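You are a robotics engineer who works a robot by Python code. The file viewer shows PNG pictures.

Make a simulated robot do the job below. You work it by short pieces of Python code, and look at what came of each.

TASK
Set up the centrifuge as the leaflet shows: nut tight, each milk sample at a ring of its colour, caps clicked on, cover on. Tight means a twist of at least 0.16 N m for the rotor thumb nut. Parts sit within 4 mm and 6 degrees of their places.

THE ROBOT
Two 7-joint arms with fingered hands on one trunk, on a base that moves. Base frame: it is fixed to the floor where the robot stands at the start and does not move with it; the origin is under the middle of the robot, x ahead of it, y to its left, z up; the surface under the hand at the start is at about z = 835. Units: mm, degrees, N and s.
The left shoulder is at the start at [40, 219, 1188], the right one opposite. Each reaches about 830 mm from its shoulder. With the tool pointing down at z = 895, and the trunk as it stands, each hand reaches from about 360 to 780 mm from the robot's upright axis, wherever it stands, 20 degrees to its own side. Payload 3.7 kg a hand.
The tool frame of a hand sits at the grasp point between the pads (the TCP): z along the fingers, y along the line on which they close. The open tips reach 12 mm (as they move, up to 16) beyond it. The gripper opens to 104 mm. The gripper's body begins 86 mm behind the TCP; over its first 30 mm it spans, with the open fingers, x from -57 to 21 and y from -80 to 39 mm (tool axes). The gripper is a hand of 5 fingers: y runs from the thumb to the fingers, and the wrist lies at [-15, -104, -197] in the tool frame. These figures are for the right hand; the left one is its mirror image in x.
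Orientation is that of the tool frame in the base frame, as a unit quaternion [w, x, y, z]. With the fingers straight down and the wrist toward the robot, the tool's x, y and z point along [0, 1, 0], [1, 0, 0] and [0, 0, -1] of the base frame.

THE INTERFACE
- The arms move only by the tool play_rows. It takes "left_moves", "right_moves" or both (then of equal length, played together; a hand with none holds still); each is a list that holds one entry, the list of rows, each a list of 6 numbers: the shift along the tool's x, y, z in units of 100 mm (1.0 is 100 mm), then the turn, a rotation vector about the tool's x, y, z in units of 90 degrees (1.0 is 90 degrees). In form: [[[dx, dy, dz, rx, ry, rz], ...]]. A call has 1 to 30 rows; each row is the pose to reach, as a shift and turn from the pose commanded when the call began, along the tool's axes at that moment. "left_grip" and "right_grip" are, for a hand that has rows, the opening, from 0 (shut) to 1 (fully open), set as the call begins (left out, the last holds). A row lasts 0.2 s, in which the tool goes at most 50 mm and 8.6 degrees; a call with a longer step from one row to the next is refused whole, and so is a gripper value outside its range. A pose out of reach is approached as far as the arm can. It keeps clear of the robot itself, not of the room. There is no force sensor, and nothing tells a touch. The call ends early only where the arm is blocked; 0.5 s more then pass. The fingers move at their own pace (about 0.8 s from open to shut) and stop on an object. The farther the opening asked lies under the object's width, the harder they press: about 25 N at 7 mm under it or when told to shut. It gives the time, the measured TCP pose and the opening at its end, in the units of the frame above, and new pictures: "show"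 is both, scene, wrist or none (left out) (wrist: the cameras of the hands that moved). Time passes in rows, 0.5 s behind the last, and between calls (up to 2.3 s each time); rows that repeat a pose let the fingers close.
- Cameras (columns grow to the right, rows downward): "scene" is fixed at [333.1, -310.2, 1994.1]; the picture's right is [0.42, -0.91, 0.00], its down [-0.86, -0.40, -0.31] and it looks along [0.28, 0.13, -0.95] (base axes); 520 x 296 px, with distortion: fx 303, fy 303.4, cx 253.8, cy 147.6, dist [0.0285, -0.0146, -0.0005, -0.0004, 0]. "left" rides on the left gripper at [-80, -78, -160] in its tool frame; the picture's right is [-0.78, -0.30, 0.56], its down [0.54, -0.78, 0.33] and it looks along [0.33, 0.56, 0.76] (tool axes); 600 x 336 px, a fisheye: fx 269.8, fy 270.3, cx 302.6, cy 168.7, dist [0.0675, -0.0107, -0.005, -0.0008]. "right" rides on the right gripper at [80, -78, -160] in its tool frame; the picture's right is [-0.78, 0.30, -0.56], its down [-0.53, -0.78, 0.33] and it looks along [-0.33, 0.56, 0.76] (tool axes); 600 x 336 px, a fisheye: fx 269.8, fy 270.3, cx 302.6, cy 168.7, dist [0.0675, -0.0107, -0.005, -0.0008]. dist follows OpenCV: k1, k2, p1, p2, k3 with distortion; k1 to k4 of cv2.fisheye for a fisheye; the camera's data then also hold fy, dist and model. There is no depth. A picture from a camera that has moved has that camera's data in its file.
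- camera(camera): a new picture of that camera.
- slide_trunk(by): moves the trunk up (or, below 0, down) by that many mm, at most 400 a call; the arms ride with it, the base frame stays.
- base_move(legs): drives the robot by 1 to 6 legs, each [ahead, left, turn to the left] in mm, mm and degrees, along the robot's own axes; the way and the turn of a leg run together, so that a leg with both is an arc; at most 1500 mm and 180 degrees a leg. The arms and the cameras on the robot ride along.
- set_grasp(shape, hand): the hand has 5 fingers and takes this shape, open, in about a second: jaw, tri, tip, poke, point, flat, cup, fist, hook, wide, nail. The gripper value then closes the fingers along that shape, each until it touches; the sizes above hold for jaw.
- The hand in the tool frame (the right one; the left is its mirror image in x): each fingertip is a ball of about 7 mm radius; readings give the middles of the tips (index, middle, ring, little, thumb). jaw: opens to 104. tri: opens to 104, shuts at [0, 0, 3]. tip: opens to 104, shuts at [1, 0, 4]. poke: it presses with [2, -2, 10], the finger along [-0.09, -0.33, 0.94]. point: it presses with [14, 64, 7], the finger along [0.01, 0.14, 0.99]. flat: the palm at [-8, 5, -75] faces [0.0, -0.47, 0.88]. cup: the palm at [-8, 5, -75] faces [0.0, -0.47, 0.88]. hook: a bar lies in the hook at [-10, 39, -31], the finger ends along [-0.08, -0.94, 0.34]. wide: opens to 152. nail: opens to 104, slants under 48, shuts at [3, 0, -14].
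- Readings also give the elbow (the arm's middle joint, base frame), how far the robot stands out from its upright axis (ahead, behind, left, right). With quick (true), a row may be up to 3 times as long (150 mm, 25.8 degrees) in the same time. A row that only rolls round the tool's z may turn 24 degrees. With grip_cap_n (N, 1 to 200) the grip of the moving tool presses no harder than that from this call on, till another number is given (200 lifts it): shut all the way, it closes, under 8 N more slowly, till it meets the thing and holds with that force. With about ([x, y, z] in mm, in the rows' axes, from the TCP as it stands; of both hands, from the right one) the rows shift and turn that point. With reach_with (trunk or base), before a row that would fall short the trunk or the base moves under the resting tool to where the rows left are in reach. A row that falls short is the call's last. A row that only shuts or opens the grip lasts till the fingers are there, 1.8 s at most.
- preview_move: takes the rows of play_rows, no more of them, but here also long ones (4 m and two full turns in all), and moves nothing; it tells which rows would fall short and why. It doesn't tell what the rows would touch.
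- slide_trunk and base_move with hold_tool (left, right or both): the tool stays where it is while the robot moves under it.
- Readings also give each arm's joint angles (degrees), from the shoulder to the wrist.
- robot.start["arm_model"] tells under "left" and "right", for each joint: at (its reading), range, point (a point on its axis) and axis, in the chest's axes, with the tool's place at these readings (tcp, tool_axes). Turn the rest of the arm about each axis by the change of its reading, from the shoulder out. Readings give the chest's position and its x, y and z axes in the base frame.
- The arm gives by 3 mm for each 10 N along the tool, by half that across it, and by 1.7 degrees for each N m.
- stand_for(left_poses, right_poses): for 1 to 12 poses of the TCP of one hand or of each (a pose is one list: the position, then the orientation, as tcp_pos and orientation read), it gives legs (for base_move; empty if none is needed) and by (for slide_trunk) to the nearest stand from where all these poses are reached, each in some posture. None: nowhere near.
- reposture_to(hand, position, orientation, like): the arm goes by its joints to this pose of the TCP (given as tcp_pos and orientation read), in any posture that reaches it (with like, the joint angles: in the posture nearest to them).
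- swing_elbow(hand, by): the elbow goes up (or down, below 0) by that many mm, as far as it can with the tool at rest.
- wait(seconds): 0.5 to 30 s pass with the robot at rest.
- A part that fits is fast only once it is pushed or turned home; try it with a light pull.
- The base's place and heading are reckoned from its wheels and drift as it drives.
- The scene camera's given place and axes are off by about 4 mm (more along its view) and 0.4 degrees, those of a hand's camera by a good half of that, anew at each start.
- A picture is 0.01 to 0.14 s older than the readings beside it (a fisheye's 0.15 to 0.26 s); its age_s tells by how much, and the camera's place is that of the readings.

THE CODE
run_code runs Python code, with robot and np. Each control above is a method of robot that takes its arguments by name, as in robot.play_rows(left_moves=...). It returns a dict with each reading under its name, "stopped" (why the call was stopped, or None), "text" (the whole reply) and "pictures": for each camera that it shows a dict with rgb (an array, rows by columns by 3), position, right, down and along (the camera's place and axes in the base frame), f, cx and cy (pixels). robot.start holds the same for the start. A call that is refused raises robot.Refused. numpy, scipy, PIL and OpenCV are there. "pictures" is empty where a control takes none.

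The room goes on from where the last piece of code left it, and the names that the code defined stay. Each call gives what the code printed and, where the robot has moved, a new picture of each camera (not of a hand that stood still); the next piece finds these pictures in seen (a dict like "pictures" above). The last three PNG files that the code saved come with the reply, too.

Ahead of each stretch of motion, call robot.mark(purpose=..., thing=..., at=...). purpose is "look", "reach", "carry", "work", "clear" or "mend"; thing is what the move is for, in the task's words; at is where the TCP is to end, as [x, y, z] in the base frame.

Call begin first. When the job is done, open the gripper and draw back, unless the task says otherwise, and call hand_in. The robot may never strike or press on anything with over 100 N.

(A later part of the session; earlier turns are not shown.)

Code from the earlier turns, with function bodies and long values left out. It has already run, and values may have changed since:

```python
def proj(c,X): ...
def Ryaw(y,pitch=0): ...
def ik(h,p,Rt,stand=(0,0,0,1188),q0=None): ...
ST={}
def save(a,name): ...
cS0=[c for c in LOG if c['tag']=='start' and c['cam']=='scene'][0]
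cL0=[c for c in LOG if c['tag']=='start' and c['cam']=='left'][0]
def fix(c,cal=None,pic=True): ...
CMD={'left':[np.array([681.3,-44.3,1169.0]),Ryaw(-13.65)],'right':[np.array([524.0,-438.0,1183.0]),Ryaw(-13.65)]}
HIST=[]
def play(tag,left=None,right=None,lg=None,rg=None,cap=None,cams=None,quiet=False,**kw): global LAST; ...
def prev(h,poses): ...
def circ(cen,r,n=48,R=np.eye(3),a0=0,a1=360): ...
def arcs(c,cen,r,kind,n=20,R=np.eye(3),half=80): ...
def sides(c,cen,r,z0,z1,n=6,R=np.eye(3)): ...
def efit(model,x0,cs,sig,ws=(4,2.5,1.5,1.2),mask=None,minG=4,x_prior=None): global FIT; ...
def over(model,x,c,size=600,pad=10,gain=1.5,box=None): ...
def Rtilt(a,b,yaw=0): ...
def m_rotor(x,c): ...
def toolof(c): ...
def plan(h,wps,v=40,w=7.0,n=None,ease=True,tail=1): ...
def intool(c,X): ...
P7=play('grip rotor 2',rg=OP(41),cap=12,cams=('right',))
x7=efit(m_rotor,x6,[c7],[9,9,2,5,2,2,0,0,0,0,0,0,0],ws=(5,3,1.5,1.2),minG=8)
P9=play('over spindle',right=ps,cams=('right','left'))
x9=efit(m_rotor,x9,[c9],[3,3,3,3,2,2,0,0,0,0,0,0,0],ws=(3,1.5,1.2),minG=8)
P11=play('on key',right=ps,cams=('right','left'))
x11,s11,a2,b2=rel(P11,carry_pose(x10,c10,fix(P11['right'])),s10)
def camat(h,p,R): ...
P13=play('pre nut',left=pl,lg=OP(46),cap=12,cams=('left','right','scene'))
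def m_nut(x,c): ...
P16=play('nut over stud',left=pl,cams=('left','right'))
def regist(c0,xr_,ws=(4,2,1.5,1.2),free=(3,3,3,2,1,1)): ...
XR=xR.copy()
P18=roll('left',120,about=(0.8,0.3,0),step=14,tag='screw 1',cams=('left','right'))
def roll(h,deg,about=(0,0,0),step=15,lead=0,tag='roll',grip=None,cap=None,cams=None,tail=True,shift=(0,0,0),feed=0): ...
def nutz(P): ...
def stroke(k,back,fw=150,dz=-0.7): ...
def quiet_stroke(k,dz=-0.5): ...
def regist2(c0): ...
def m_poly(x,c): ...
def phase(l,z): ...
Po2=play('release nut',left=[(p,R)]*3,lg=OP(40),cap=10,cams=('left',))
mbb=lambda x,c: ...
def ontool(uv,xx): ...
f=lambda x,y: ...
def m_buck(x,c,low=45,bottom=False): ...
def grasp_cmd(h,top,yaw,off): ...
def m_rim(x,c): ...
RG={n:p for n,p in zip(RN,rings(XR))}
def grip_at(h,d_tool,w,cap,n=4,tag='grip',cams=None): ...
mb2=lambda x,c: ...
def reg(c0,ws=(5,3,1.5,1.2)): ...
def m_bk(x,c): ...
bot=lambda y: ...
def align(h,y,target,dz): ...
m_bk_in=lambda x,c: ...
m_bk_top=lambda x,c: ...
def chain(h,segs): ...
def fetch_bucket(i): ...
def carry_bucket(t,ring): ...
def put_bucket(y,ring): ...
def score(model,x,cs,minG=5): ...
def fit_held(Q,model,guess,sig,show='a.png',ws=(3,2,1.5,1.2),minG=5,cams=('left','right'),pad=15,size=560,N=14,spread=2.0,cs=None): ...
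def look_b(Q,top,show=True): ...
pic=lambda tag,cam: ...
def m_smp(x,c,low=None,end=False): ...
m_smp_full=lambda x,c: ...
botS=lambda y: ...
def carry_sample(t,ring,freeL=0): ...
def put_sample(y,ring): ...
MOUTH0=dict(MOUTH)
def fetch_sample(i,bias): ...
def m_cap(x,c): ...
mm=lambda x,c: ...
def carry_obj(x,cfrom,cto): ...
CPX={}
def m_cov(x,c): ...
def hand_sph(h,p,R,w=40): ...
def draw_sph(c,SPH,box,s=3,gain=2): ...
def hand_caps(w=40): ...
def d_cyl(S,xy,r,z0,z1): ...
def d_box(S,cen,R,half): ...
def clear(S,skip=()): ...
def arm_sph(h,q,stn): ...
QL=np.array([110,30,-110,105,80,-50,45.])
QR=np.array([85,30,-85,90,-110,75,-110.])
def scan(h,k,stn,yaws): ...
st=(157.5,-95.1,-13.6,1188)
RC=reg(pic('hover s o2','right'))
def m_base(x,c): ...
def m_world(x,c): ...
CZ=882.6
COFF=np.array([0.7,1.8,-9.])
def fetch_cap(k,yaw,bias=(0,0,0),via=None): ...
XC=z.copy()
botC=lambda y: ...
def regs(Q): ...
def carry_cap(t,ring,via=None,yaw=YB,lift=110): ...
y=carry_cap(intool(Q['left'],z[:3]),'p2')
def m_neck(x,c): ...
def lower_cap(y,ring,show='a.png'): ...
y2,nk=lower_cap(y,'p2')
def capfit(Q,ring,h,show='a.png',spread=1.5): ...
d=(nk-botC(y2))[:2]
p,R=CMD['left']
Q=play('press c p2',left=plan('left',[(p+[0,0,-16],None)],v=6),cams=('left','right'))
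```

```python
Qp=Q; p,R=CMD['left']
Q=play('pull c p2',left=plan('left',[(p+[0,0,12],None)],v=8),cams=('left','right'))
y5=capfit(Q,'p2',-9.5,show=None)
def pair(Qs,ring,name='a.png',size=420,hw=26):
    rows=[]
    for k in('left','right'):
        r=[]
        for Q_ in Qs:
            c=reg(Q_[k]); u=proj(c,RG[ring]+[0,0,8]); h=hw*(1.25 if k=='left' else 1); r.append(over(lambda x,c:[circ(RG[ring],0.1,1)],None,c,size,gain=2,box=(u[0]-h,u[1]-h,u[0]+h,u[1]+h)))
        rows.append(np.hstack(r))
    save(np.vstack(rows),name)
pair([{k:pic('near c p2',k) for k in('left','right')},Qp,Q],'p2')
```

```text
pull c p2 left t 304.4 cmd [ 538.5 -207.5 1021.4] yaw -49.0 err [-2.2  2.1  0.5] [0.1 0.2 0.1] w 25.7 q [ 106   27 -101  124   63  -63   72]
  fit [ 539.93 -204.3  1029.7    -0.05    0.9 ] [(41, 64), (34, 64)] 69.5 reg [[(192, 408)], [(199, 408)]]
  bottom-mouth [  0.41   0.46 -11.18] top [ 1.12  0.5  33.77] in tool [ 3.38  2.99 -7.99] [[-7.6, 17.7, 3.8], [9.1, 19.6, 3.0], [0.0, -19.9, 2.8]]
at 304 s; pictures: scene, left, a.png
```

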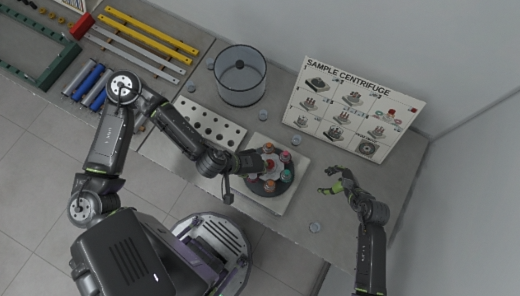

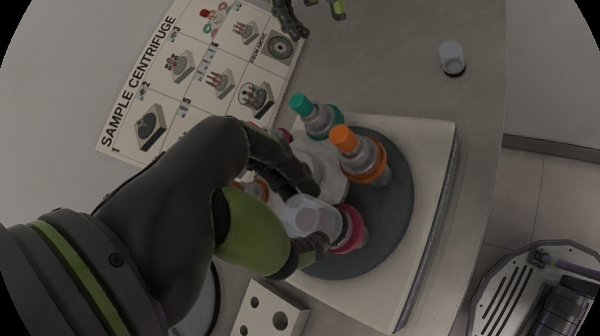

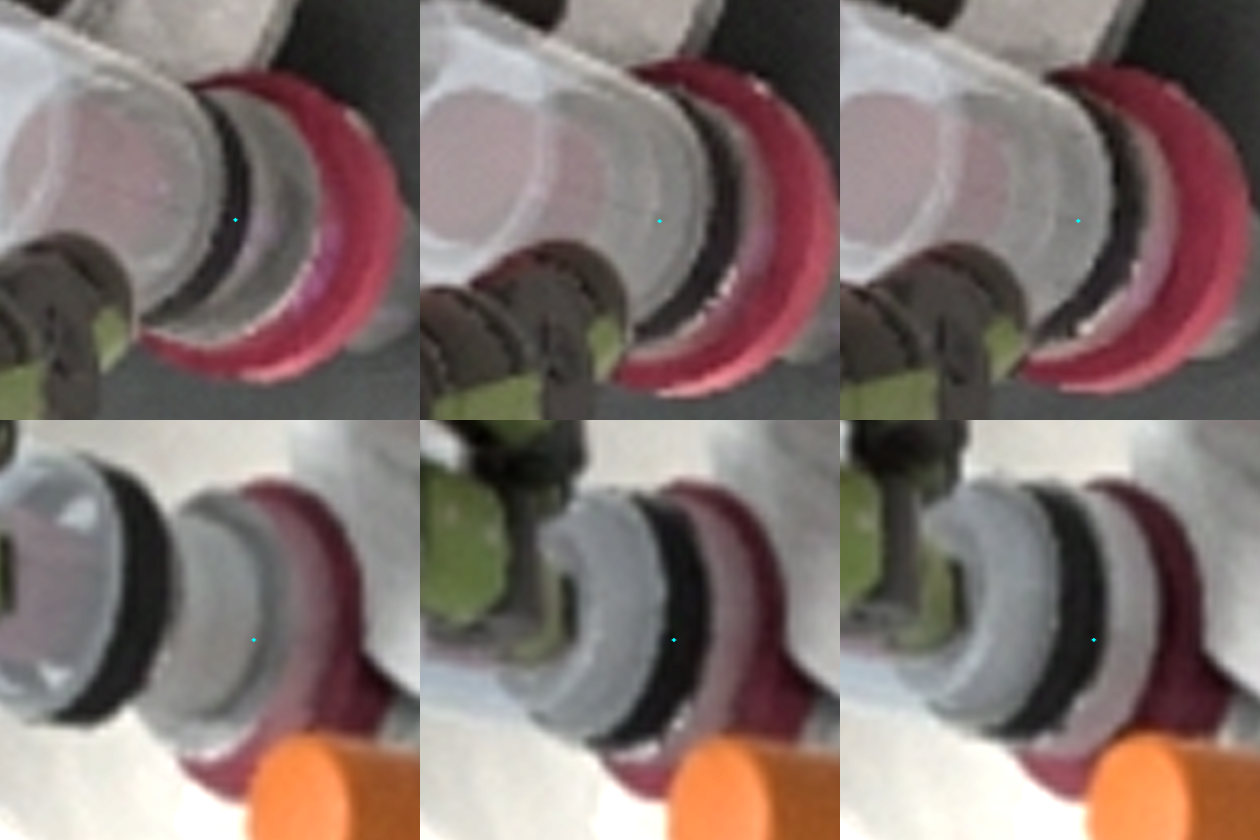

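```python
zf=efit(lambda x,c:[arcs(c,np.r_[x[:2],x[2]-x[3]],x[5],'near',16,half=70),arcs(c,np.r_[x[:2],x[2]-x[4]],x[5],'near',16,half=70),circ(x[:3],9.55,20)],np.r_[650.93,-276.9,1055.94,15.5,23,17.76],[reg(pic('hover p1','right'))],[1,1,0,2,2,.3],ws=(2,1.5,1)); print('flange',zf,FIT['n'])
p,R=CMD['left']
play('set c p2',left=plan('left',[(p+[0,0,-6],None)],v=8,tail=0))
def look_c(Q,k):
    c=fix(Q['left'],pic=False); x=XC.copy(); x[:3]=np.r_[CPX[k][:2],CZ]
    z,_=fit_held(None,m_cap,x,[3,3,0,0,0,0,0,0,0],cs=[c],pad=20,size=450,minG=3,N=16,show='b.png'); t=intool(Q['left'],z[:3]); print('in tool',t); return t
Q=fetch_cap('B',-40,(0.5,-1.5,0),via=[((600,-80,1050),-47),((760,160,985),-42)])
t=look_c(Q,'B')
```

```text
flange [ 650.97 -276.74 1055.94   13.76   23.09   18.23] [(34, 52)]
set c p2 left t 305.3 cmd [ 538.5 -207.5 1015.4] yaw -49.0 err [-1.6  0.9  2.3] [ 0.   0.1 -0. ] w 25.8 q [ 106   26 -102  124   62  -63   73]
clear (np.float64(21.1), 'rack') 20
at cap B left t 311.1 cmd [796.1 204.6 872.7] yaw -40.0 err [-2.   0.1  0.6] [0.1 0.2 0.1] w 44.9 q [  84   66 -105   70  117  -37  -36]
  fit [796.48 206.48 882.6    0.     0.  ] [(59, 64)] 53.1 reg []
in tool [  2.22   1.46 -10.69]
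at 311 s; pictures: scene, left, b.png
```

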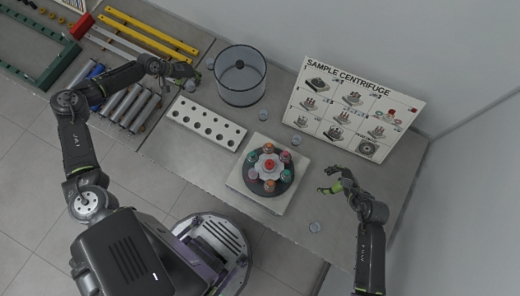

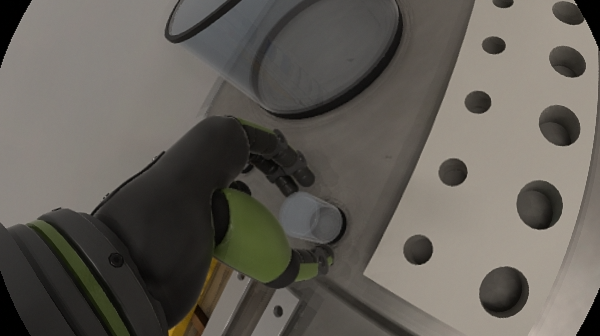

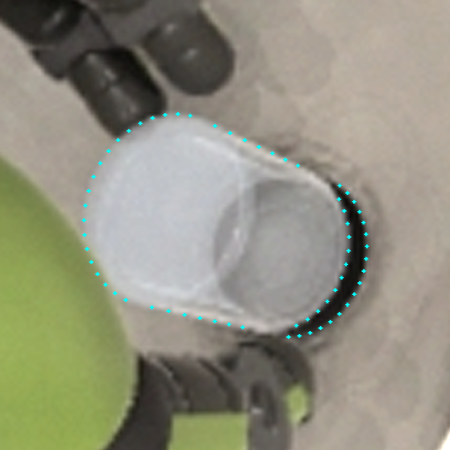

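```python
y=carry_cap(t,'g2')
assert np.hypot(*(botC(y)-MOUTH0['g2'])[:2])<6
y2,nk=lower_cap(y,'g2',show='c.png')
```

```text
grip left t 312.4 cmd [796.8 205.9 873.7] yaw -40.0 err [-2.1  0.4 -1. ] [0.1 0.2 0.1] w 27.2 q [  84   66 -105   70  117  -38  -36]
[[-8.8, 19.2, 3.8], [8.4, 20.5, 3.6], [25.0, -6.5, -61.2], [36.4, -8.3, -66.7], [0.5, -20.5, 3.8]]
clear (np.float64(39.0), 'rack') 17
hover c g2 left t 316.5 cmd [ 597.9 -175.6 1062.6] yaw -49.0 err [-1.7  1.4  1.6] [-0.2  0.2  0.5] w 26.4 q [ 113   34 -103  116   77  -57   55]
  fit [ 597.69 -175.74 1072.73   -0.08    1.01] [(49, 64), (45, 64)] 79.0 reg [[(248, 408)], [(208, 408)]]
  bottom-mouth [-0.87  0.31 31.51] top [-0.08  0.37 76.46] [[-8.7, 19.8, 4.3], [8.4, 20.5, 3.6], [25.5, -4.6, -65.9], [36.9, -4.8, -70.6], [0.5, -20.5, 3.8]]
near c g2 left t 318.0 cmd [ 598.1 -176.  1035.1] yaw -49.0 err [-1.7  1.8 -0.4] [0.2 0.3 0.4] w 26.4 q [ 110   34 -104  117   71  -56   58]
  fit [ 598.48 -174.2  1044.48    0.48   -0.32] [(50, 64), (39, 64)] 84.5 reg [[(252, 408)], [(209, 408)]]
  neck [0.28 0.11 0.  ] [(17, 46), (19, 46)] bottom-mouth [0.96 2.29 3.25] top [ 0.71  1.92 48.2 ]
at 318 s; pictures: scene, left, a.png, c.png
```

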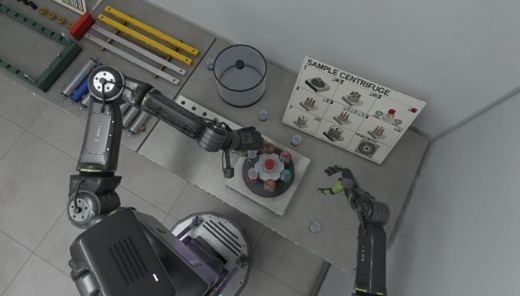

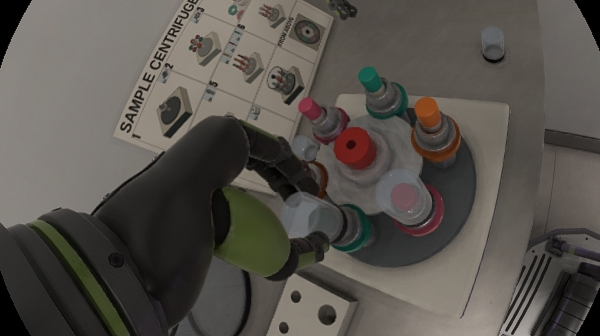

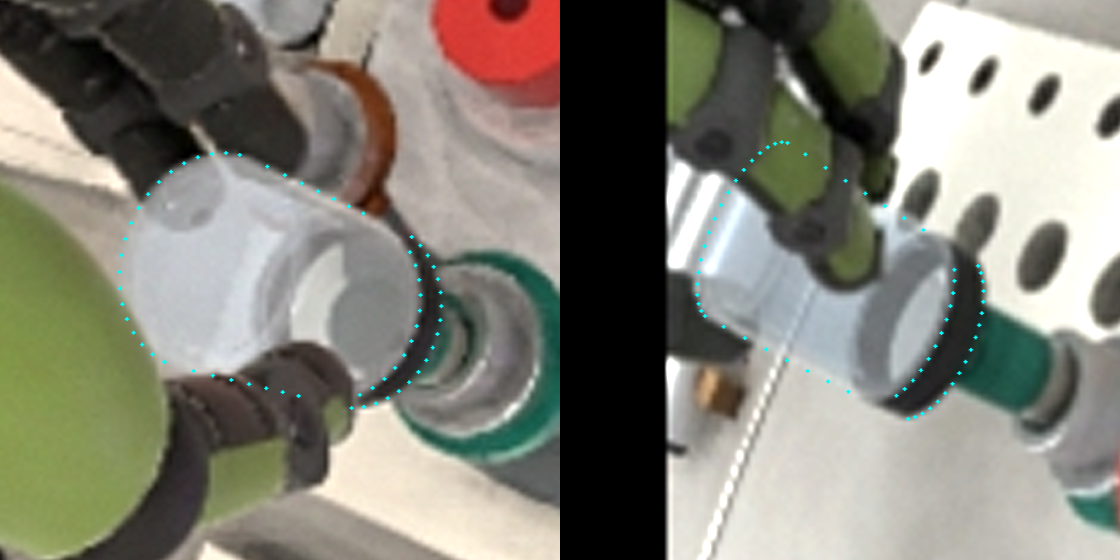

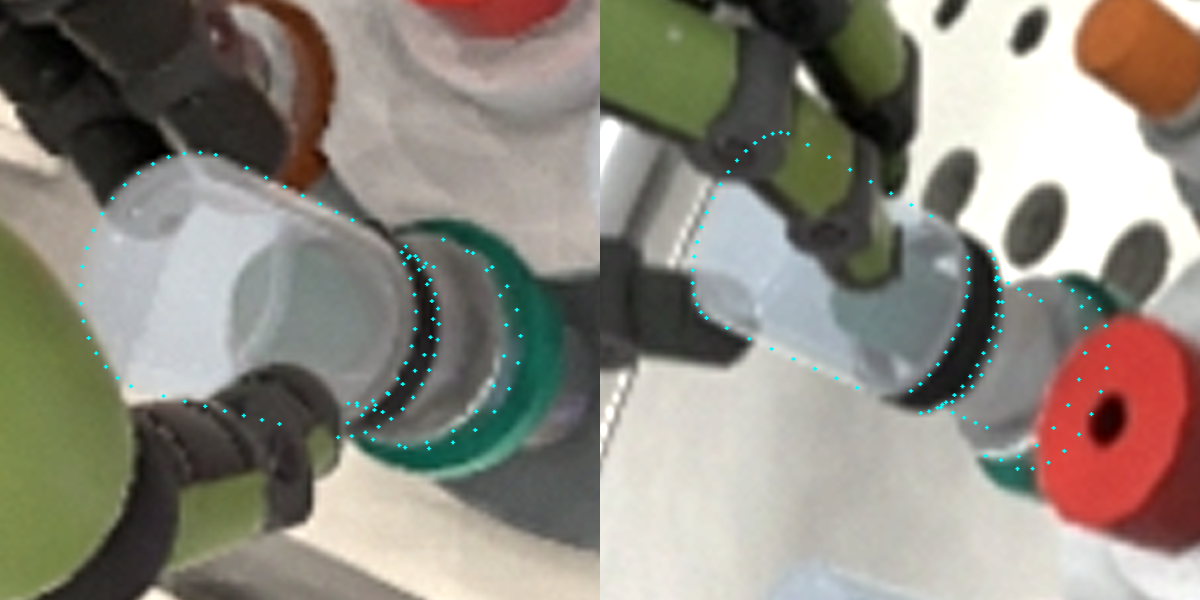

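```python
def m_neck(x,c):
    o=np.array(x[:3]); return [sides(c,o,12.8,-13,-2,5),arcs(c,o-[0,0,14.5],12.8,'near',10,half=60),arcs(c,o-[0,0,14.5],18,'near',14,half=95),arcs(c,o-[0,0,23],18,'near',12,half=80)]
def finish_cap(y2,nk,ring,h='left'):
    p,R=CMD[h]; b=botC(y2); d=(nk-b)[:2]; hh=b[2]-MOUTH0[ring][2]
    Q=play('start c '+ring,**{h:plan(h,[(p+np.r_[d*0.95,-max(hh-2.5,0.3)],None),(p+np.r_[d*0.95,-hh-5.5],None)],v=4)},cams=('left','right'))
    y3=capfit(Q,ring,-5.5,show=None); h3=botC(y3)[2]-MOUTH0[ring][2]
    if h3>-3.5 or HIST[-1][3][2]>4: pair([Q],ring); print('CHECK'); return False
    p,R=CMD[h]; robot.mark(purpose='work',thing='cap',at=(p+[0,0,-10]).round(1).tolist())
    Qp=play('press c '+ring,**{h:plan(h,[(p+[0,0,-(h3+15.1+6.2)],None)],v=6)},cams=('left','right'))
    y4=capfit(Qp,ring,-15,show=None); p,R=CMD[h]
    Q=play('pull c '+ring,**{h:plan(h,[(p+[0,0,12],None)],v=8)},cams=('left','right'))
    pair([Qp,Q],ring,size=380)
    return True
finish_cap(y2,nk,'g2')
```

```text
start c g2 left t 319.6 cmd [ 597.4 -178.  1026.3] yaw -49.0 err [-0.4  1.7  0.8] [0.2 0.3 0.3] w 26.4 q [ 110   33 -106  117   70  -55   59]
  fit [ 598.07 -175.87 1036.16    0.77   -0.5 ] [(51, 64), (44, 64)] 86.1 reg [[(246, 408)], [(201, 408)]]
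  bottom-mouth [ 0.69  0.86 -5.07] top [ 0.3   0.25 39.88] in tool [ 1.83  3.29 -8.77] [[-8.7, 19.8, 4.3], [8.4, 20.5, 3.6], [0.5, -20.5, 3.8]]
press c g2 left t 321.0 cmd [ 597.4 -178.  1010.1] yaw -49.0 err [-0.4  2.1  5.8] [-0.   0.2  0.3] w 27.0 q [ 108   33 -106  118   67  -55   60]
  fit [ 597.65 -176.   1026.43   -0.08   -0.08] [(50, 64), (34, 64)] 75.7 reg [[(240, 408)], [(209, 408)]]
  bottom-mouth [ -0.05   0.06 -14.8 ] top [-0.11  0.12 30.16] in tool [  1.93   2.32 -10.69] [[-8.1, 18.1, 2.4], [8.4, 20.0, 3.1], [0.3, -20.1, 1.5]]
pull c g2 left t 322.3 cmd [ 597.4 -178.  1022.1] yaw -49.0 err [ 0.1 -0.6  0.8] [0.2 0.3 0.3] w 26.9 q [ 109   33 -106  117   69  -56   59]
at 322 s; pictures: scene, left, a.png
```

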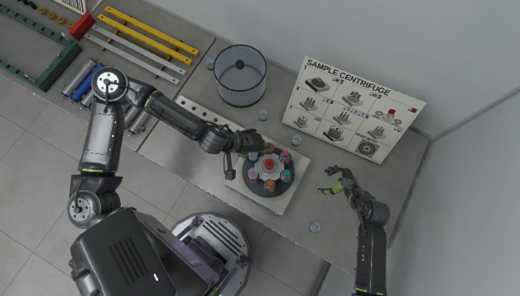

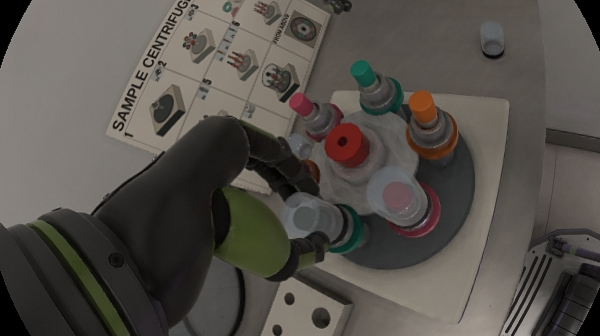

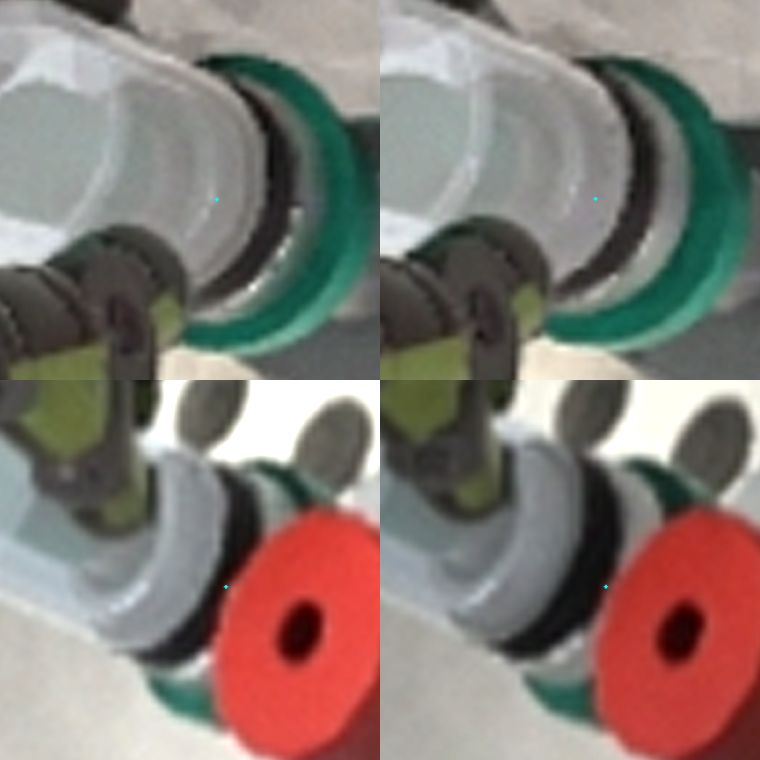

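```python
def set_down(h='left',dz=-7.5):
    p,R=CMD[h]; play('set cap',**{h:plan(h,[(p+[0,0,dz],None)],v=9,tail=0)})
set_down()
via=[((650,-60,1052),-40),((840,165,1020),-8)]
g=grasp_cmd('left',np.r_[CPX['C'][:2],CZ],3,COFF); up=CMD['left'][0].copy(); up[2]=1052
pl=plan('left',[(up,-49)]+via+[(g+[0,0,45],3),(g,3)],v=42); prev('left',pl); print([clear(hand_sph('left',a,b,44)) for a,b in pl[3:]])
```

```text
set cap left t 323.2 cmd [ 597.4 -178.  1014.6] yaw -49.0 err [-0.8  0.2  1.9] [0.1 0.2 0.3] w 27.0 q [ 108   33 -106  118   68  -55   60]
every row is in reach
left fingertips at the last pose, as now bent (base frame): [[944.0, 175.0, 870.0], [944.0, 192.0, 870.0], [919.0, 206.0, 939.0], [918.0, 218.0, 944.0], [905.0, 180.0, 870.0]]
[(np.float64(67.2), 'rotor'), (np.float64(106.9), 'rotor'), (np.float64(114.5), 'cover'), (np.float64(92.8), 'cover'), (np.float64(76.7), 'cover'), (np.float64(66.2), 'cover'), (np.float64(57.1), 'cover'), (np.float64(51.0), 'cover'), (np.float64(46.0), 'cover'), (np.float64(36.7), 'cover'), (np.float64(37.1), 'cover'), (np.float64(40.4), 'cover'), (np.float64(34.0), 'cover'), (np.float64(34.0), 'cover'), (np.float64(34.0), 'cover'), (np.float64(34.0), 'cover'), (np.float64(34.0), 'cover')]
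at 323 s; pictures: scene, left
```

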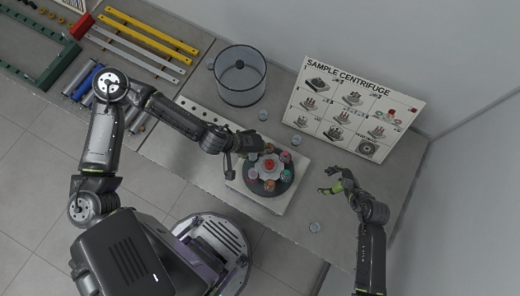

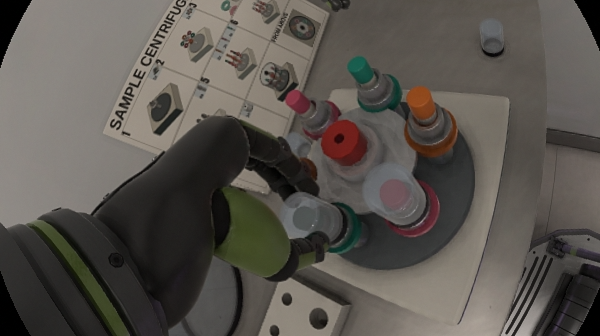

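```python
Q=fetch_cap('C',3,(1.0,-0.5,0.5),via=via)
t=look_c(Q,'C')
```

```text
clear (np.float64(33.4), 'cover') 21
at cap C left t 328.9 cmd [928.4 179.7 873.2] yaw 3.0 err [-2.   1.6  1.5] [-0.   0.2  0.1] w 45.6 q [  83   38 -108   36   91  -37   22]
  fit [928.4  183.27 882.6    0.     0.  ] [(32, 64)] 26.5 reg []
in tool [ 1.74  2.03 -9.39]
at 329 s; pictures: scene, left, b.png
```

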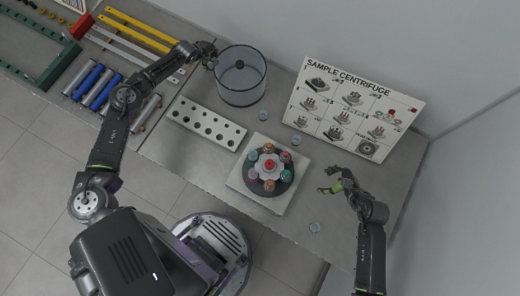

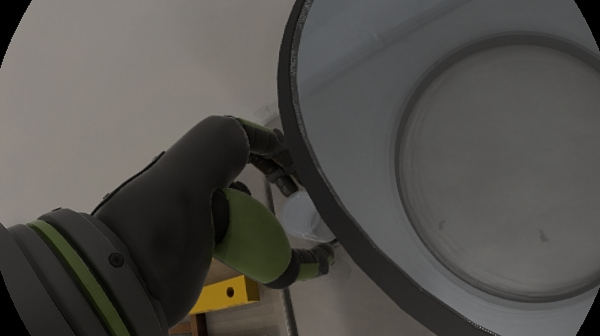

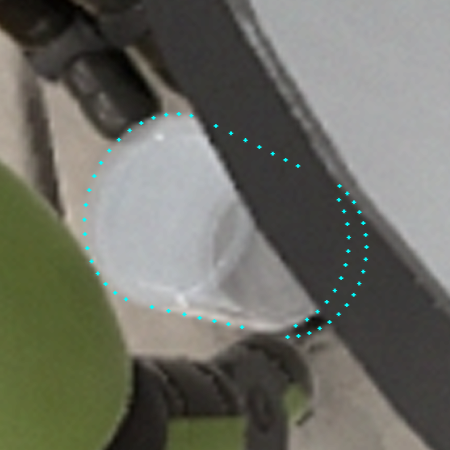

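```python
y=carry_cap(t,'o1',via=[((835,140,1050),-10),((710,-70,1082),-38)],lift=95)
assert np.hypot(*(botC(y)-MOUTH0['o1'])[:2])<6
y2,nk=lower_cap(y,'o1',show='c.png')
```

```text
grip left t 330.1 cmd [928.5 180.7 873.6] yaw 3.0 err [-3.   1.2 -0.1] [ 0.2  0.2 -0.1] w 28.3 q [  83   38 -108   36   91  -37   22]
[[-8.6, 20.6, 4.2], [8.8, 20.9, 2.7], [23.7, -7.3, -60.9], [35.7, -8.0, -67.2], [-0.6, -19.7, 2.1]]
clear (np.float64(33.3), 'cover') 19
hover c o1 left t 335.1 cmd [ 652.3 -211.2 1062.6] yaw -49.0 err [-1.2  1.7 -0.3] [0.1 0.  0.1] w 27.8 q [ 112   27 -105  100   83  -53   45]
  fit [ 652.31 -210.09 1072.57    0.89    0.34] [(52, 64), (46, 64)] 84.4 reg [[(255, 408)], [(206, 408)]]
  bottom-mouth [-0.15  2.29 31.72] top [ 0.12  1.59 76.66] [[-7.5, 19.8, 2.8], [9.1, 20.1, 2.8], [25.7, -5.0, -65.0], [37.0, -4.6, -70.2], [-0.6, -19.7, 2.1]]
near c o1 left t 336.6 cmd [ 652.2 -212.9 1034.9] yaw -49.0 err [-1.4  1.6  0.6] [0.1 0.2 0.1] w 27.8 q [ 109   27 -106  102   77  -51   48]
  fit [ 651.92 -212.15 1045.12    0.04   -0.17] [(57, 64), (45, 64)] 90.9 reg [[(259, 408)], [(203, 408)]]
  neck [-0.51  0.03  0.  ] [(25, 46), (12, 46)] bottom-mouth [-0.15 -0.44  4.26] top [-0.28 -0.47 49.21]
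at 337 s; pictures: scene, left, a.png, c.png
```

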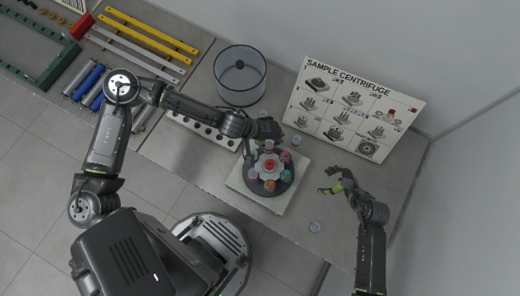

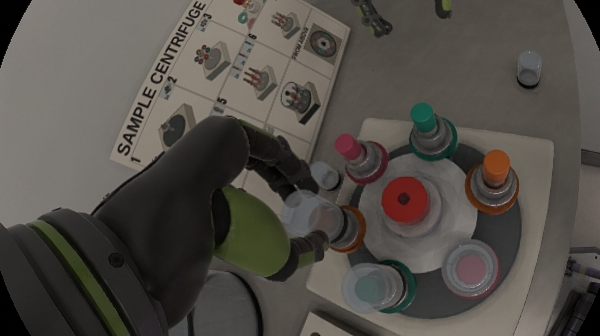

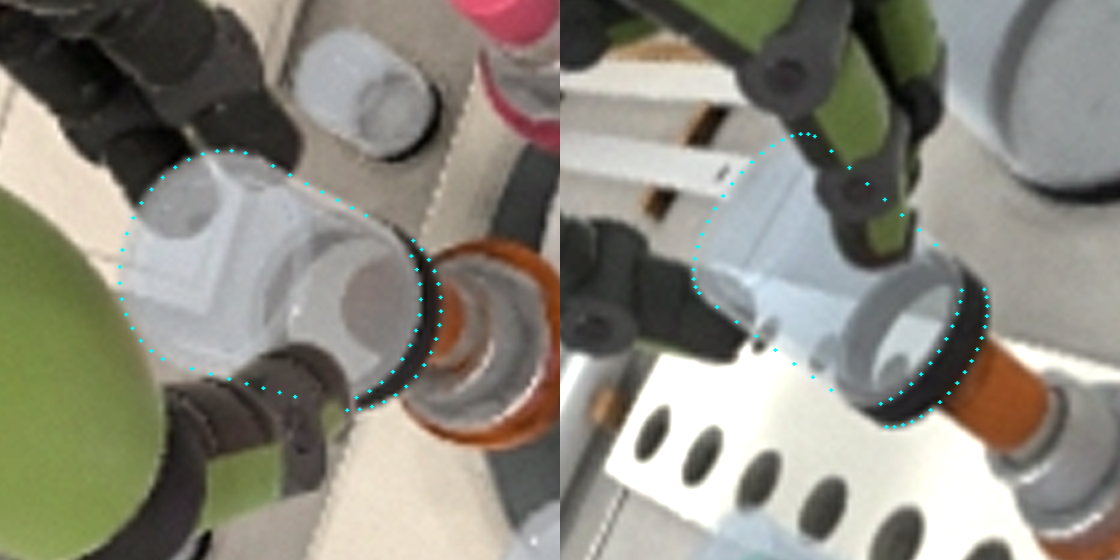

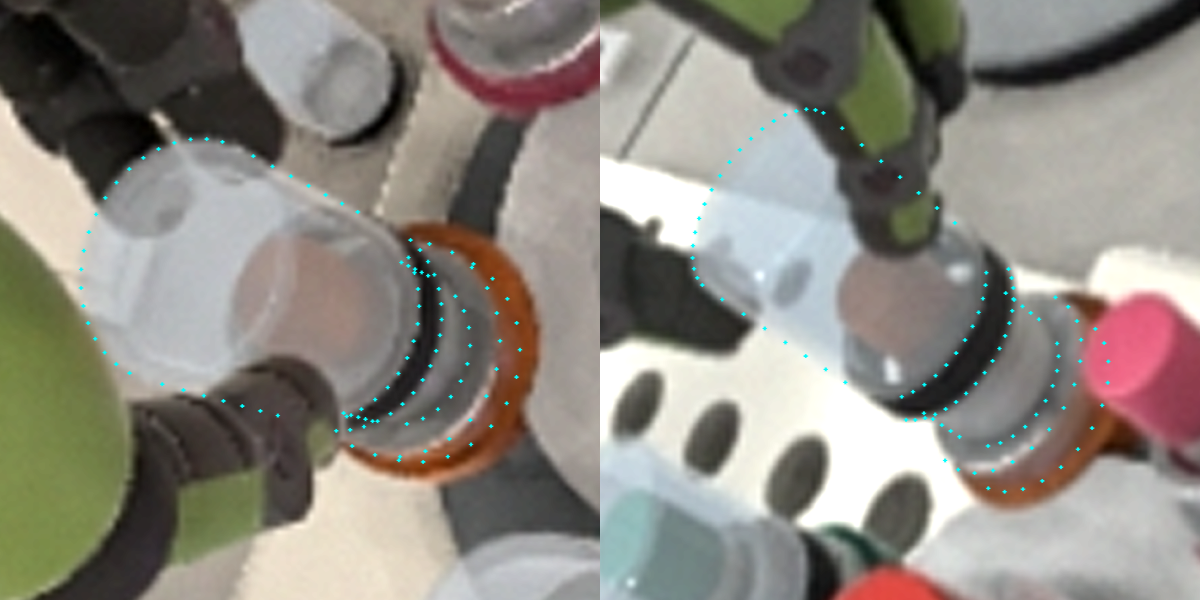

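```python
finish_cap(y2,nk,'o1')
# refine the cover's place for the tight reach to the next cap
def m_cov(x,c):
    R=Rtilt(x[3],x[4]); o=np.array(x[:3]); Z=R[:,2]
    return [arcs(c,o,x[5],'near',36,R,70),arcs(c,o+Z*x[6],x[7],'far',40,R,88),arcs(c,o+Z*(x[6]-x[8]),x[7],'near',30,R,70)]
cs_=[fix(c) for c in(cS0,cL0,P13['left'],pic('at cap A','left'),pic('at b2','left'),P16['left'])]
XV=np.array([906,20,838,0,0,103,139,103.,4])
XV=efit(m_cov,XV,cs_,[4,4,0,0,0,3,4,3,2],ws=(4,3,2,1.5),minG=6); print(XV,FIT['n'])
save(np.vstack([np.hstack([over(m_cov,XV,c,400,gain=1.7,pad=15) for c in cs_[j:j+3]]) for j in(0,3)]),'b.png')
```

```text
start c o1 left t 338.1 cmd [ 651.9 -212.5 1025.1] yaw -49.0 err [-0.8  1.9  0.3] [0.1 0.2 0.1] w 27.1 q [ 108   27 -107  102   76  -50   49]
  fit [ 651.83 -211.26 1034.65    0.76   -0.73] [(52, 64), (50, 64)] 88.4 reg [[(247, 408)], [(195, 408)]]
  bottom-mouth [ 0.21  1.01 -6.21] top [-0.36  0.42 38.74] in tool [ 0.34  3.82 -9.61] [[-9.0, 19.8, 4.7], [8.2, 19.8, 3.3], [-0.6, -19.7, 2.1]]
press c o1 left t 339.6 cmd [ 651.9 -212.5 1010. ] yaw -49.0 err [-0.2  2.4  5.2] [-0.3 -0.2  0.1] w 27.5 q [ 107   27 -108  102   74  -49   50]
  fit [ 652.28 -211.8  1025.9     0.27    0.44] [(50, 64), (47, 64)] 87.6 reg [[(232, 408)], [(198, 408)]]
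  bottom-mouth [ -0.27   0.09 -14.96] top [ 0.08 -0.12 30.  ] in tool [  0.7    3.96 -10.27] [[-9.0, 19.8, 4.7], [8.8, 19.9, 3.2], [-0.6, -19.7, 2.1]]
pull c o1 left t 340.9 cmd [ 651.9 -212.5 1022. ] yaw -49.0 err [-1.9  1.9  0.7] [0.  0.  0.1] w 27.5 q [ 108   27 -107  102   76  -49   50]
[903.34  21.   838.     0.     0.   104.6  140.6  103.09   4.48] [(101, 106), (81, 106), (74, 106), (50, 106), (35, 106), (55, 106)]
at 341 s; pictures: scene, left, a.png, b.png
```

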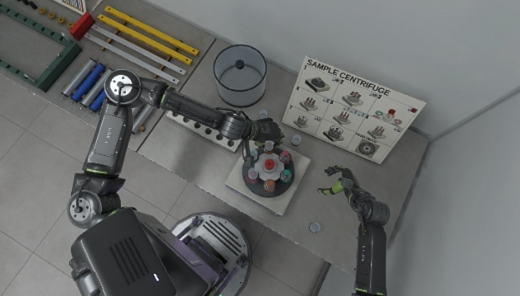

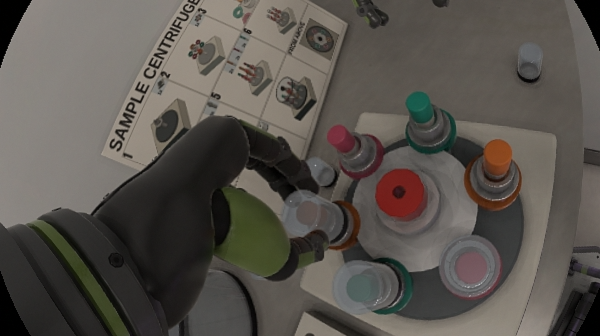

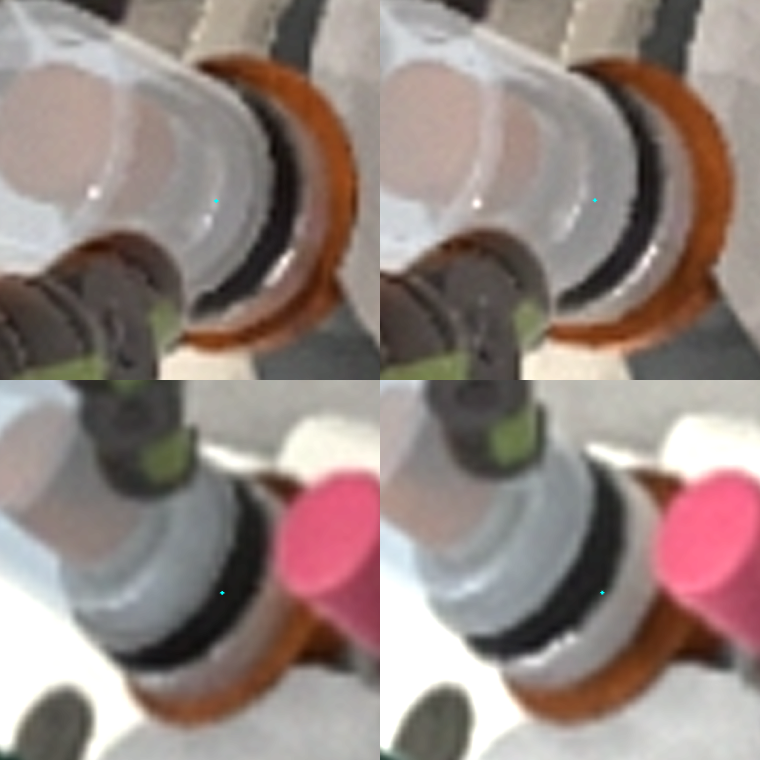

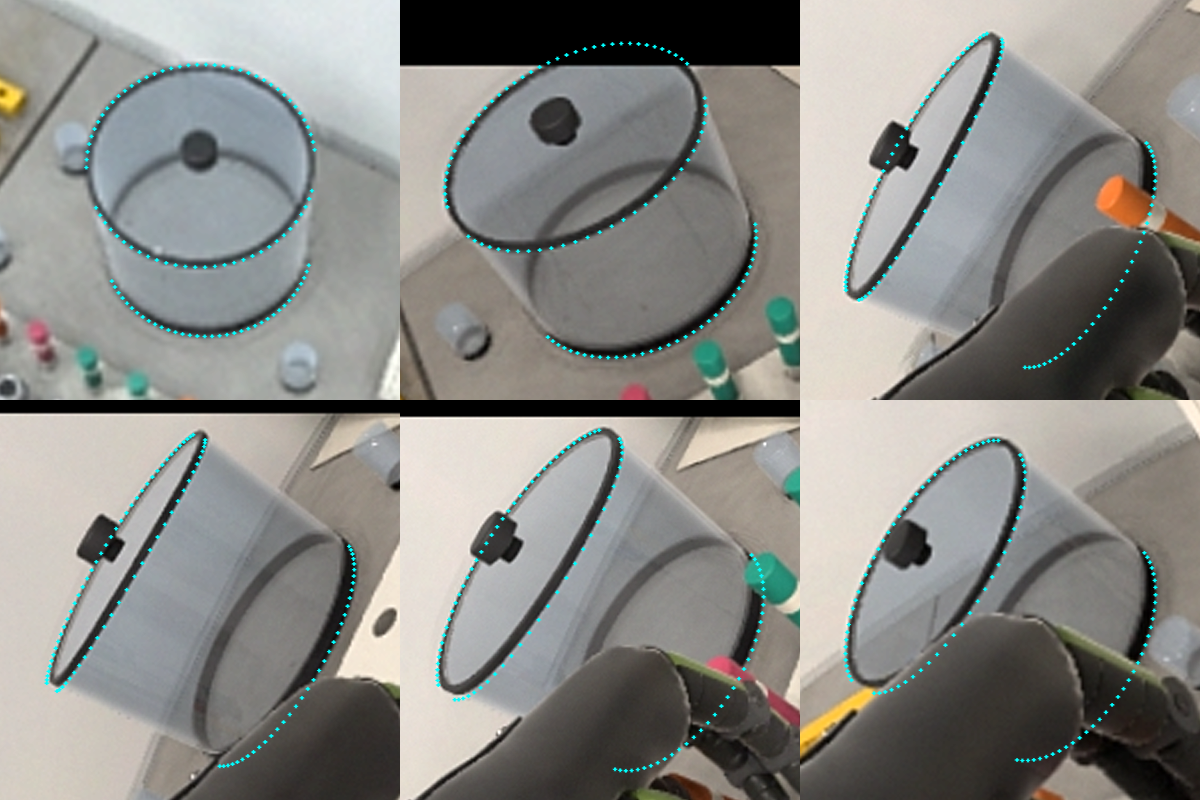

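```python
COVER=[903.5,21]
set_down()
Q=fetch_cap('D',-49,(0.3,-0.8,0.5),via=[((740,-165,1045),-49),((803,-130,975),-49)])
t=look_c(Q,'D')
```

```text
set cap left t 341.5 cmd [ 651.9 -212.5 1014.5] yaw -49.0 err [-1.   2.3  2.1] [0.  0.  0.1] w 27.5 q [ 107   27 -108  102   74  -49   50]
clear (np.float64(15.0), 'cover') 13
at cap D left t 345.1 cmd [ 808.2 -124.   873.2] yaw -49.0 err [-2.2  1.4 -0.3] [-0.1  0.2  0.1] w 45.7 q [  86   28 -106   66   92  -35    4]
  fit [ 809.76 -123.31  882.6     0.      0.  ] [(55, 64)] 50.6 reg []
in tool [ 1.41  3.   -9.57]
at 345 s; pictures: scene, left, b.png
```

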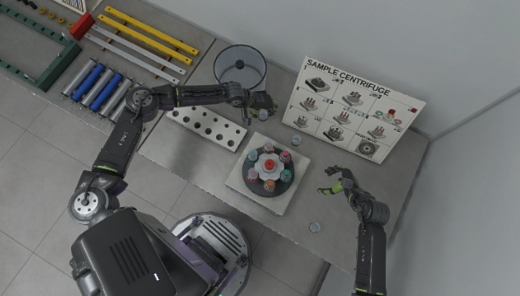

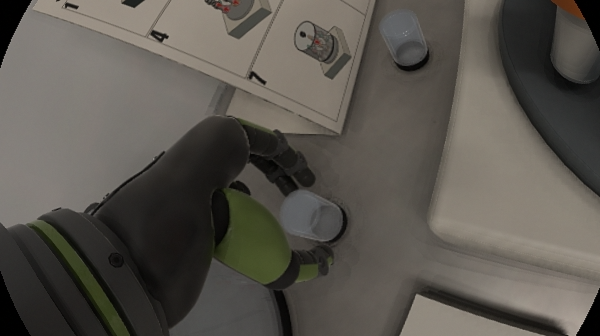

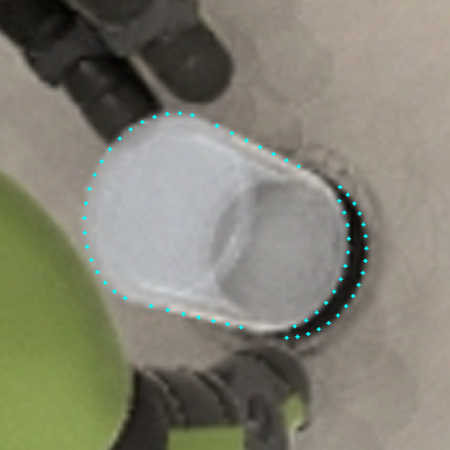

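```python
zE,_=fit_held(None,m_cap,np.r_[CPX['E'][:2],CZ,XC[3:]],[3,3,0,0,0,0,0,0,0],cs=[fix(Q['left']),reg(pic('hover s o1','left')),regist(P16['left'],XR),RC],minG=3,N=6,show=None); CPX['E']=zE
y=carry_cap(t,'p1',via=[((760,-185,1075),-49)],lift=120)
assert np.hypot(*(botC(y)-MOUTH0['p1'])[:2])<6
y2,nk=lower_cap(y,'p1',show='c.png')
```

```text
fit [ 766.91 -287.62  882.6     0.      0.  ] [(22, 64), (56, 64), (61, 64), (55, 64)] 171.2 reg [[(265, 408)], [(250, 406)], [(304, 436)]]
grip left t 347.1 cmd [ 809.5 -124.4  873.8] yaw -49.0 err [-1.8  0.7 -0.7] [-0.1  0.2  0.1] w 27.9 q [  85   28 -106   65   92  -35    3]
[[-7.5, 18.6, 4.4], [9.3, 19.8, 3.6], [24.9, -6.1, -63.9], [36.5, -7.7, -69.0], [-0.2, -21.6, 2.2]]
clear (np.float64(20.1), 'cover') 13
hover c p1 left t 349.9 cmd [ 648.3 -277.7 1062.6] yaw -49.0 err [-1.2  0.9  1.6] [-0.1  0.2  0.2] w 26.8 q [ 112   15 -105   90   85  -52   47]
  fit [ 648.49 -277.09 1074.51    0.49    0.24] [(51, 64), (44, 64)] 85.3 reg [[(206, 408)], [(189, 408)]]
  bottom-mouth [ 0.11  1.46 33.6 ] top [ 0.3   1.07 78.55] [[-7.5, 18.6, 4.4], [9.3, 19.8, 3.6], [25.4, -3.3, -65.8], [37.1, -6.2, -71.0], [-0.2, -21.6, 2.2]]
near c p1 left t 351.4 cmd [ 648.  -278.8 1033. ] yaw -49.0 err [-1.5  0.7  0.1] [-0.   0.3  0.2] w 26.8 q [ 108   14 -107   91   80  -50   50]
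  fit [ 648.32 -278.43 1044.07    0.17   -0.13] [(50, 64), (51, 64)] 91.2 reg [[(177, 408)], [(194, 408)]]
  neck [-0.69 -0.1   0.  ] [(19, 46), (19, 46)] bottom-mouth [ 0.23 -0.13  3.16] top [ 0.13 -0.27 48.11]
at 351 s; pictures: scene, left, a.png, c.png
```

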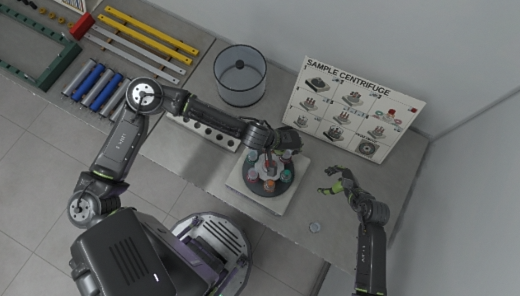

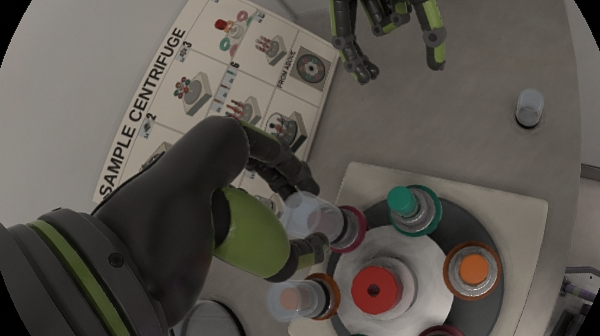

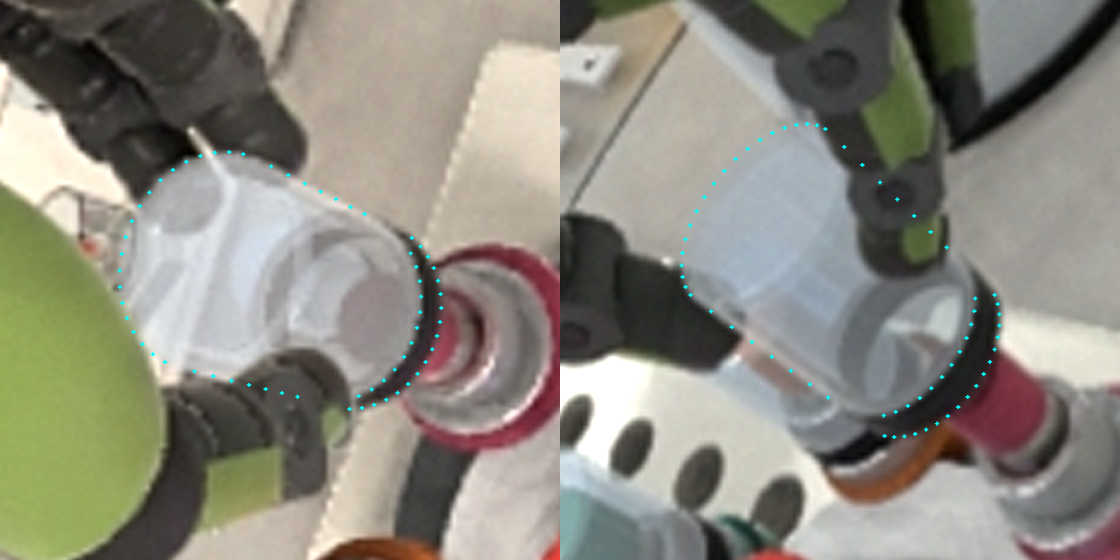

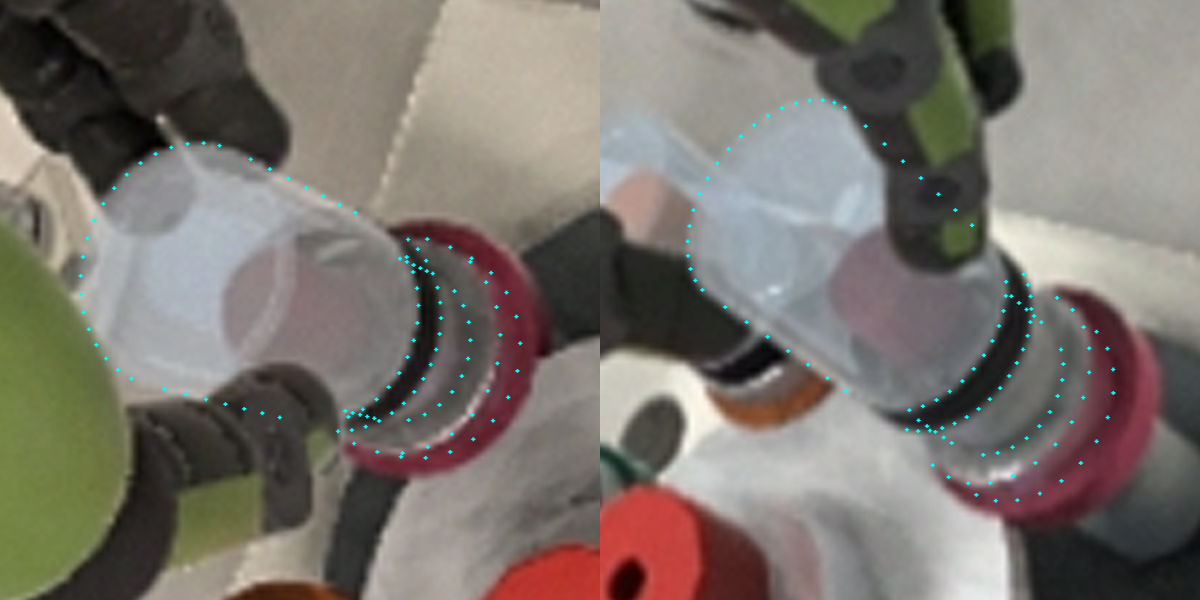

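```python
finish_cap(y2,(nk+MOUTH0['p1'])/2,'p1')
for PP,xx in((P7,x7),(P9,x9),(P11,x11)):
    z=efit(m_rotor,xx,[fix(PP['right'],pic=False)],[9,9,9,5,2,2,0,0,0,0,0,0,0],ws=(5,3,1.5,1.2),minG=8); print(intool(PP['right'],z[:3]),FIT['n'])
vs=[reg(pic(t_,'left')) for t_ in('hover p1','hover s g1','near c p1','near c o1','hover c g2','hover s o1')]+[regist(P18['left'],XR),regist(Po2['left'],XR)]
zF,_=fit_held(None,m_cap,np.r_[CPX['F'][:2],CZ,XC[3:]],[3,3,0,0,0,0,0,0,0],cs=vs,minG=3,N=4,show=None); CPX['F']=zF
LW=(np.array([718,-195,1080.]),Ryaw(-95))
q,e=ik('left',*LW,st,q0=QL); print(q,e)
for y_ in(10,0,-10,-20):
    for p_ in(np.r_[zF[:2],874],np.r_[MOUTH0['o2'][:2],1075],np.r_[MOUTH0['o2'][:2],1010]):
        q,e=ik('right',p_,Ryaw(y_),st,q0=QR); S1=hand_sph('right',p_,Ryaw(y_)); S2=hand_sph('left',*LW)
        print(y_,p_.round(),q.round(),round(e,1),round((np.linalg.norm(S1[:,None,:3]-S2[None,:,:3],axis=2)-S1[:,None,3]-S2[None,:,3]).min()))
print(proj(camat('left',*LW),np.array([MOUTH0['o2'],MOUTH0['o2']+[0,0,76],XR[:3]])))
```

```text
start c p1 left t 353.1 cmd [ 647.5 -278.8 1024.3] yaw -49.0 err [-1.3  1.7  1.1] [0.1 0.3 0.2] w 26.8 q [ 109   14 -108   92   79  -49   52]
  fit [ 647.62 -278.2  1035.15    0.32    0.  ] [(52, 64), (52, 64)] 87.5 reg [[(176, 408)], [(181, 408)]]
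  bottom-mouth [-0.57  0.22 -5.76] top [-0.57 -0.04 39.19] in tool [ 1.18  3.04 -9.33] [[-7.5, 18.6, 4.4], [9.3, 19.8, 3.6], [-0.2, -21.6, 2.2]]
press c p1 left t 354.5 cmd [ 647.5 -278.8 1008.8] yaw -49.0 err [-0.6  0.5  7.4] [-0.2  0.2  0.2] w 27.8 q [ 107   14 -109   92   77  -48   53]
  fit [ 648.05 -278.73 1026.34    0.46    0.27] [(49, 64), (44, 64)] 79.1 reg [[(168, 408)], [(193, 408)]]
  bottom-mouth [ -0.36  -0.21 -14.57] top [-0.15 -0.57 30.38] in tool [  1.05   2.77 -11.07] [[-8.9, 18.0, 3.1], [9.4, 20.5, 2.5], [0.9, -20.0, 2.2]]
pull c p1 left t 356.2 cmd [ 647.5 -278.8 1020.8] yaw -49.0 err [-1.7  1.6  0.6] [0.  0.2 0.2] w 25.9 q [ 108   14 -108   92   78  -49   52]
[ 0.75 -1.83  9.7 ] [(254, 406)]
[ 1.24 -2.87 10.99] [(233, 406)]
[ 0.89 -3.18 11.61] [(240, 406)]
  fit [ 486.85 -478.16  882.6     0.      0.  ] [(47, 64), (58, 64), (28, 64), (44, 64), (58, 64), (57, 64), (47, 64), (59, 64)] 345.2 reg [[(219, 408)], [(215, 408)], [(177, 408)], [(259, 408)], [(248, 408)], [(265, 408)], [(243, 406)], [(249, 406)]]
[ 95.17  21.03 -81.64  62.11 113.45 -72.89 -41.24] 0.007747838238050726
10 [ 487. -478.  874.] [  73.   80.  -97.  121. -124.   38. -148.] 0.0 313
10 [ 533. -272. 1075.] [  96.   44.  -79.  128. -109.   81. -118.] 0.0 118
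10 [ 533. -272. 1010.] [  89.   45.  -85.  131. -121.   77. -115.] 0.0 127
0 [ 487. -478.  874.] [  72.   79.  -96.  124. -135.   45. -130.] 0.0 315
0 [ 533. -272. 1075.] [  98.   41.  -80.  129. -111.   88. -106.] 0.0 117
0 [ 533. -272. 1010.] [  90.   42.  -86.  131. -123.   84. -103.] 0.0 127
-10 [ 487. -478.  874.] [  71.   78.  -95.  127. -142.   53. -116.] 0.0 302
-10 [ 533. -272. 1075.] [  99.   37.  -81.  129. -112.   94.  -95.] 0.0 118
-10 [ 533. -272. 1010.] [  91.   38.  -87.  131. -124.   92.  -92.] 0.0 127
-20 [ 487. -478.  874.] [  71.   75.  -95.  128. -146.   61. -103.] 0.0 281
-20 [ 533. -272. 1075.] [ 100.   34.  -83.  127. -112.  101.  -84.] 0.0 120
-20 [ 533. -272. 1010.] [  91.   34.  -87.  130. -123.   99.  -81.] 0.0 129
[[456.07  70.64]
 [443.54  16.54]
 [434.65 132.85]]
at 356 s; pictures: scene, left, a.png
```

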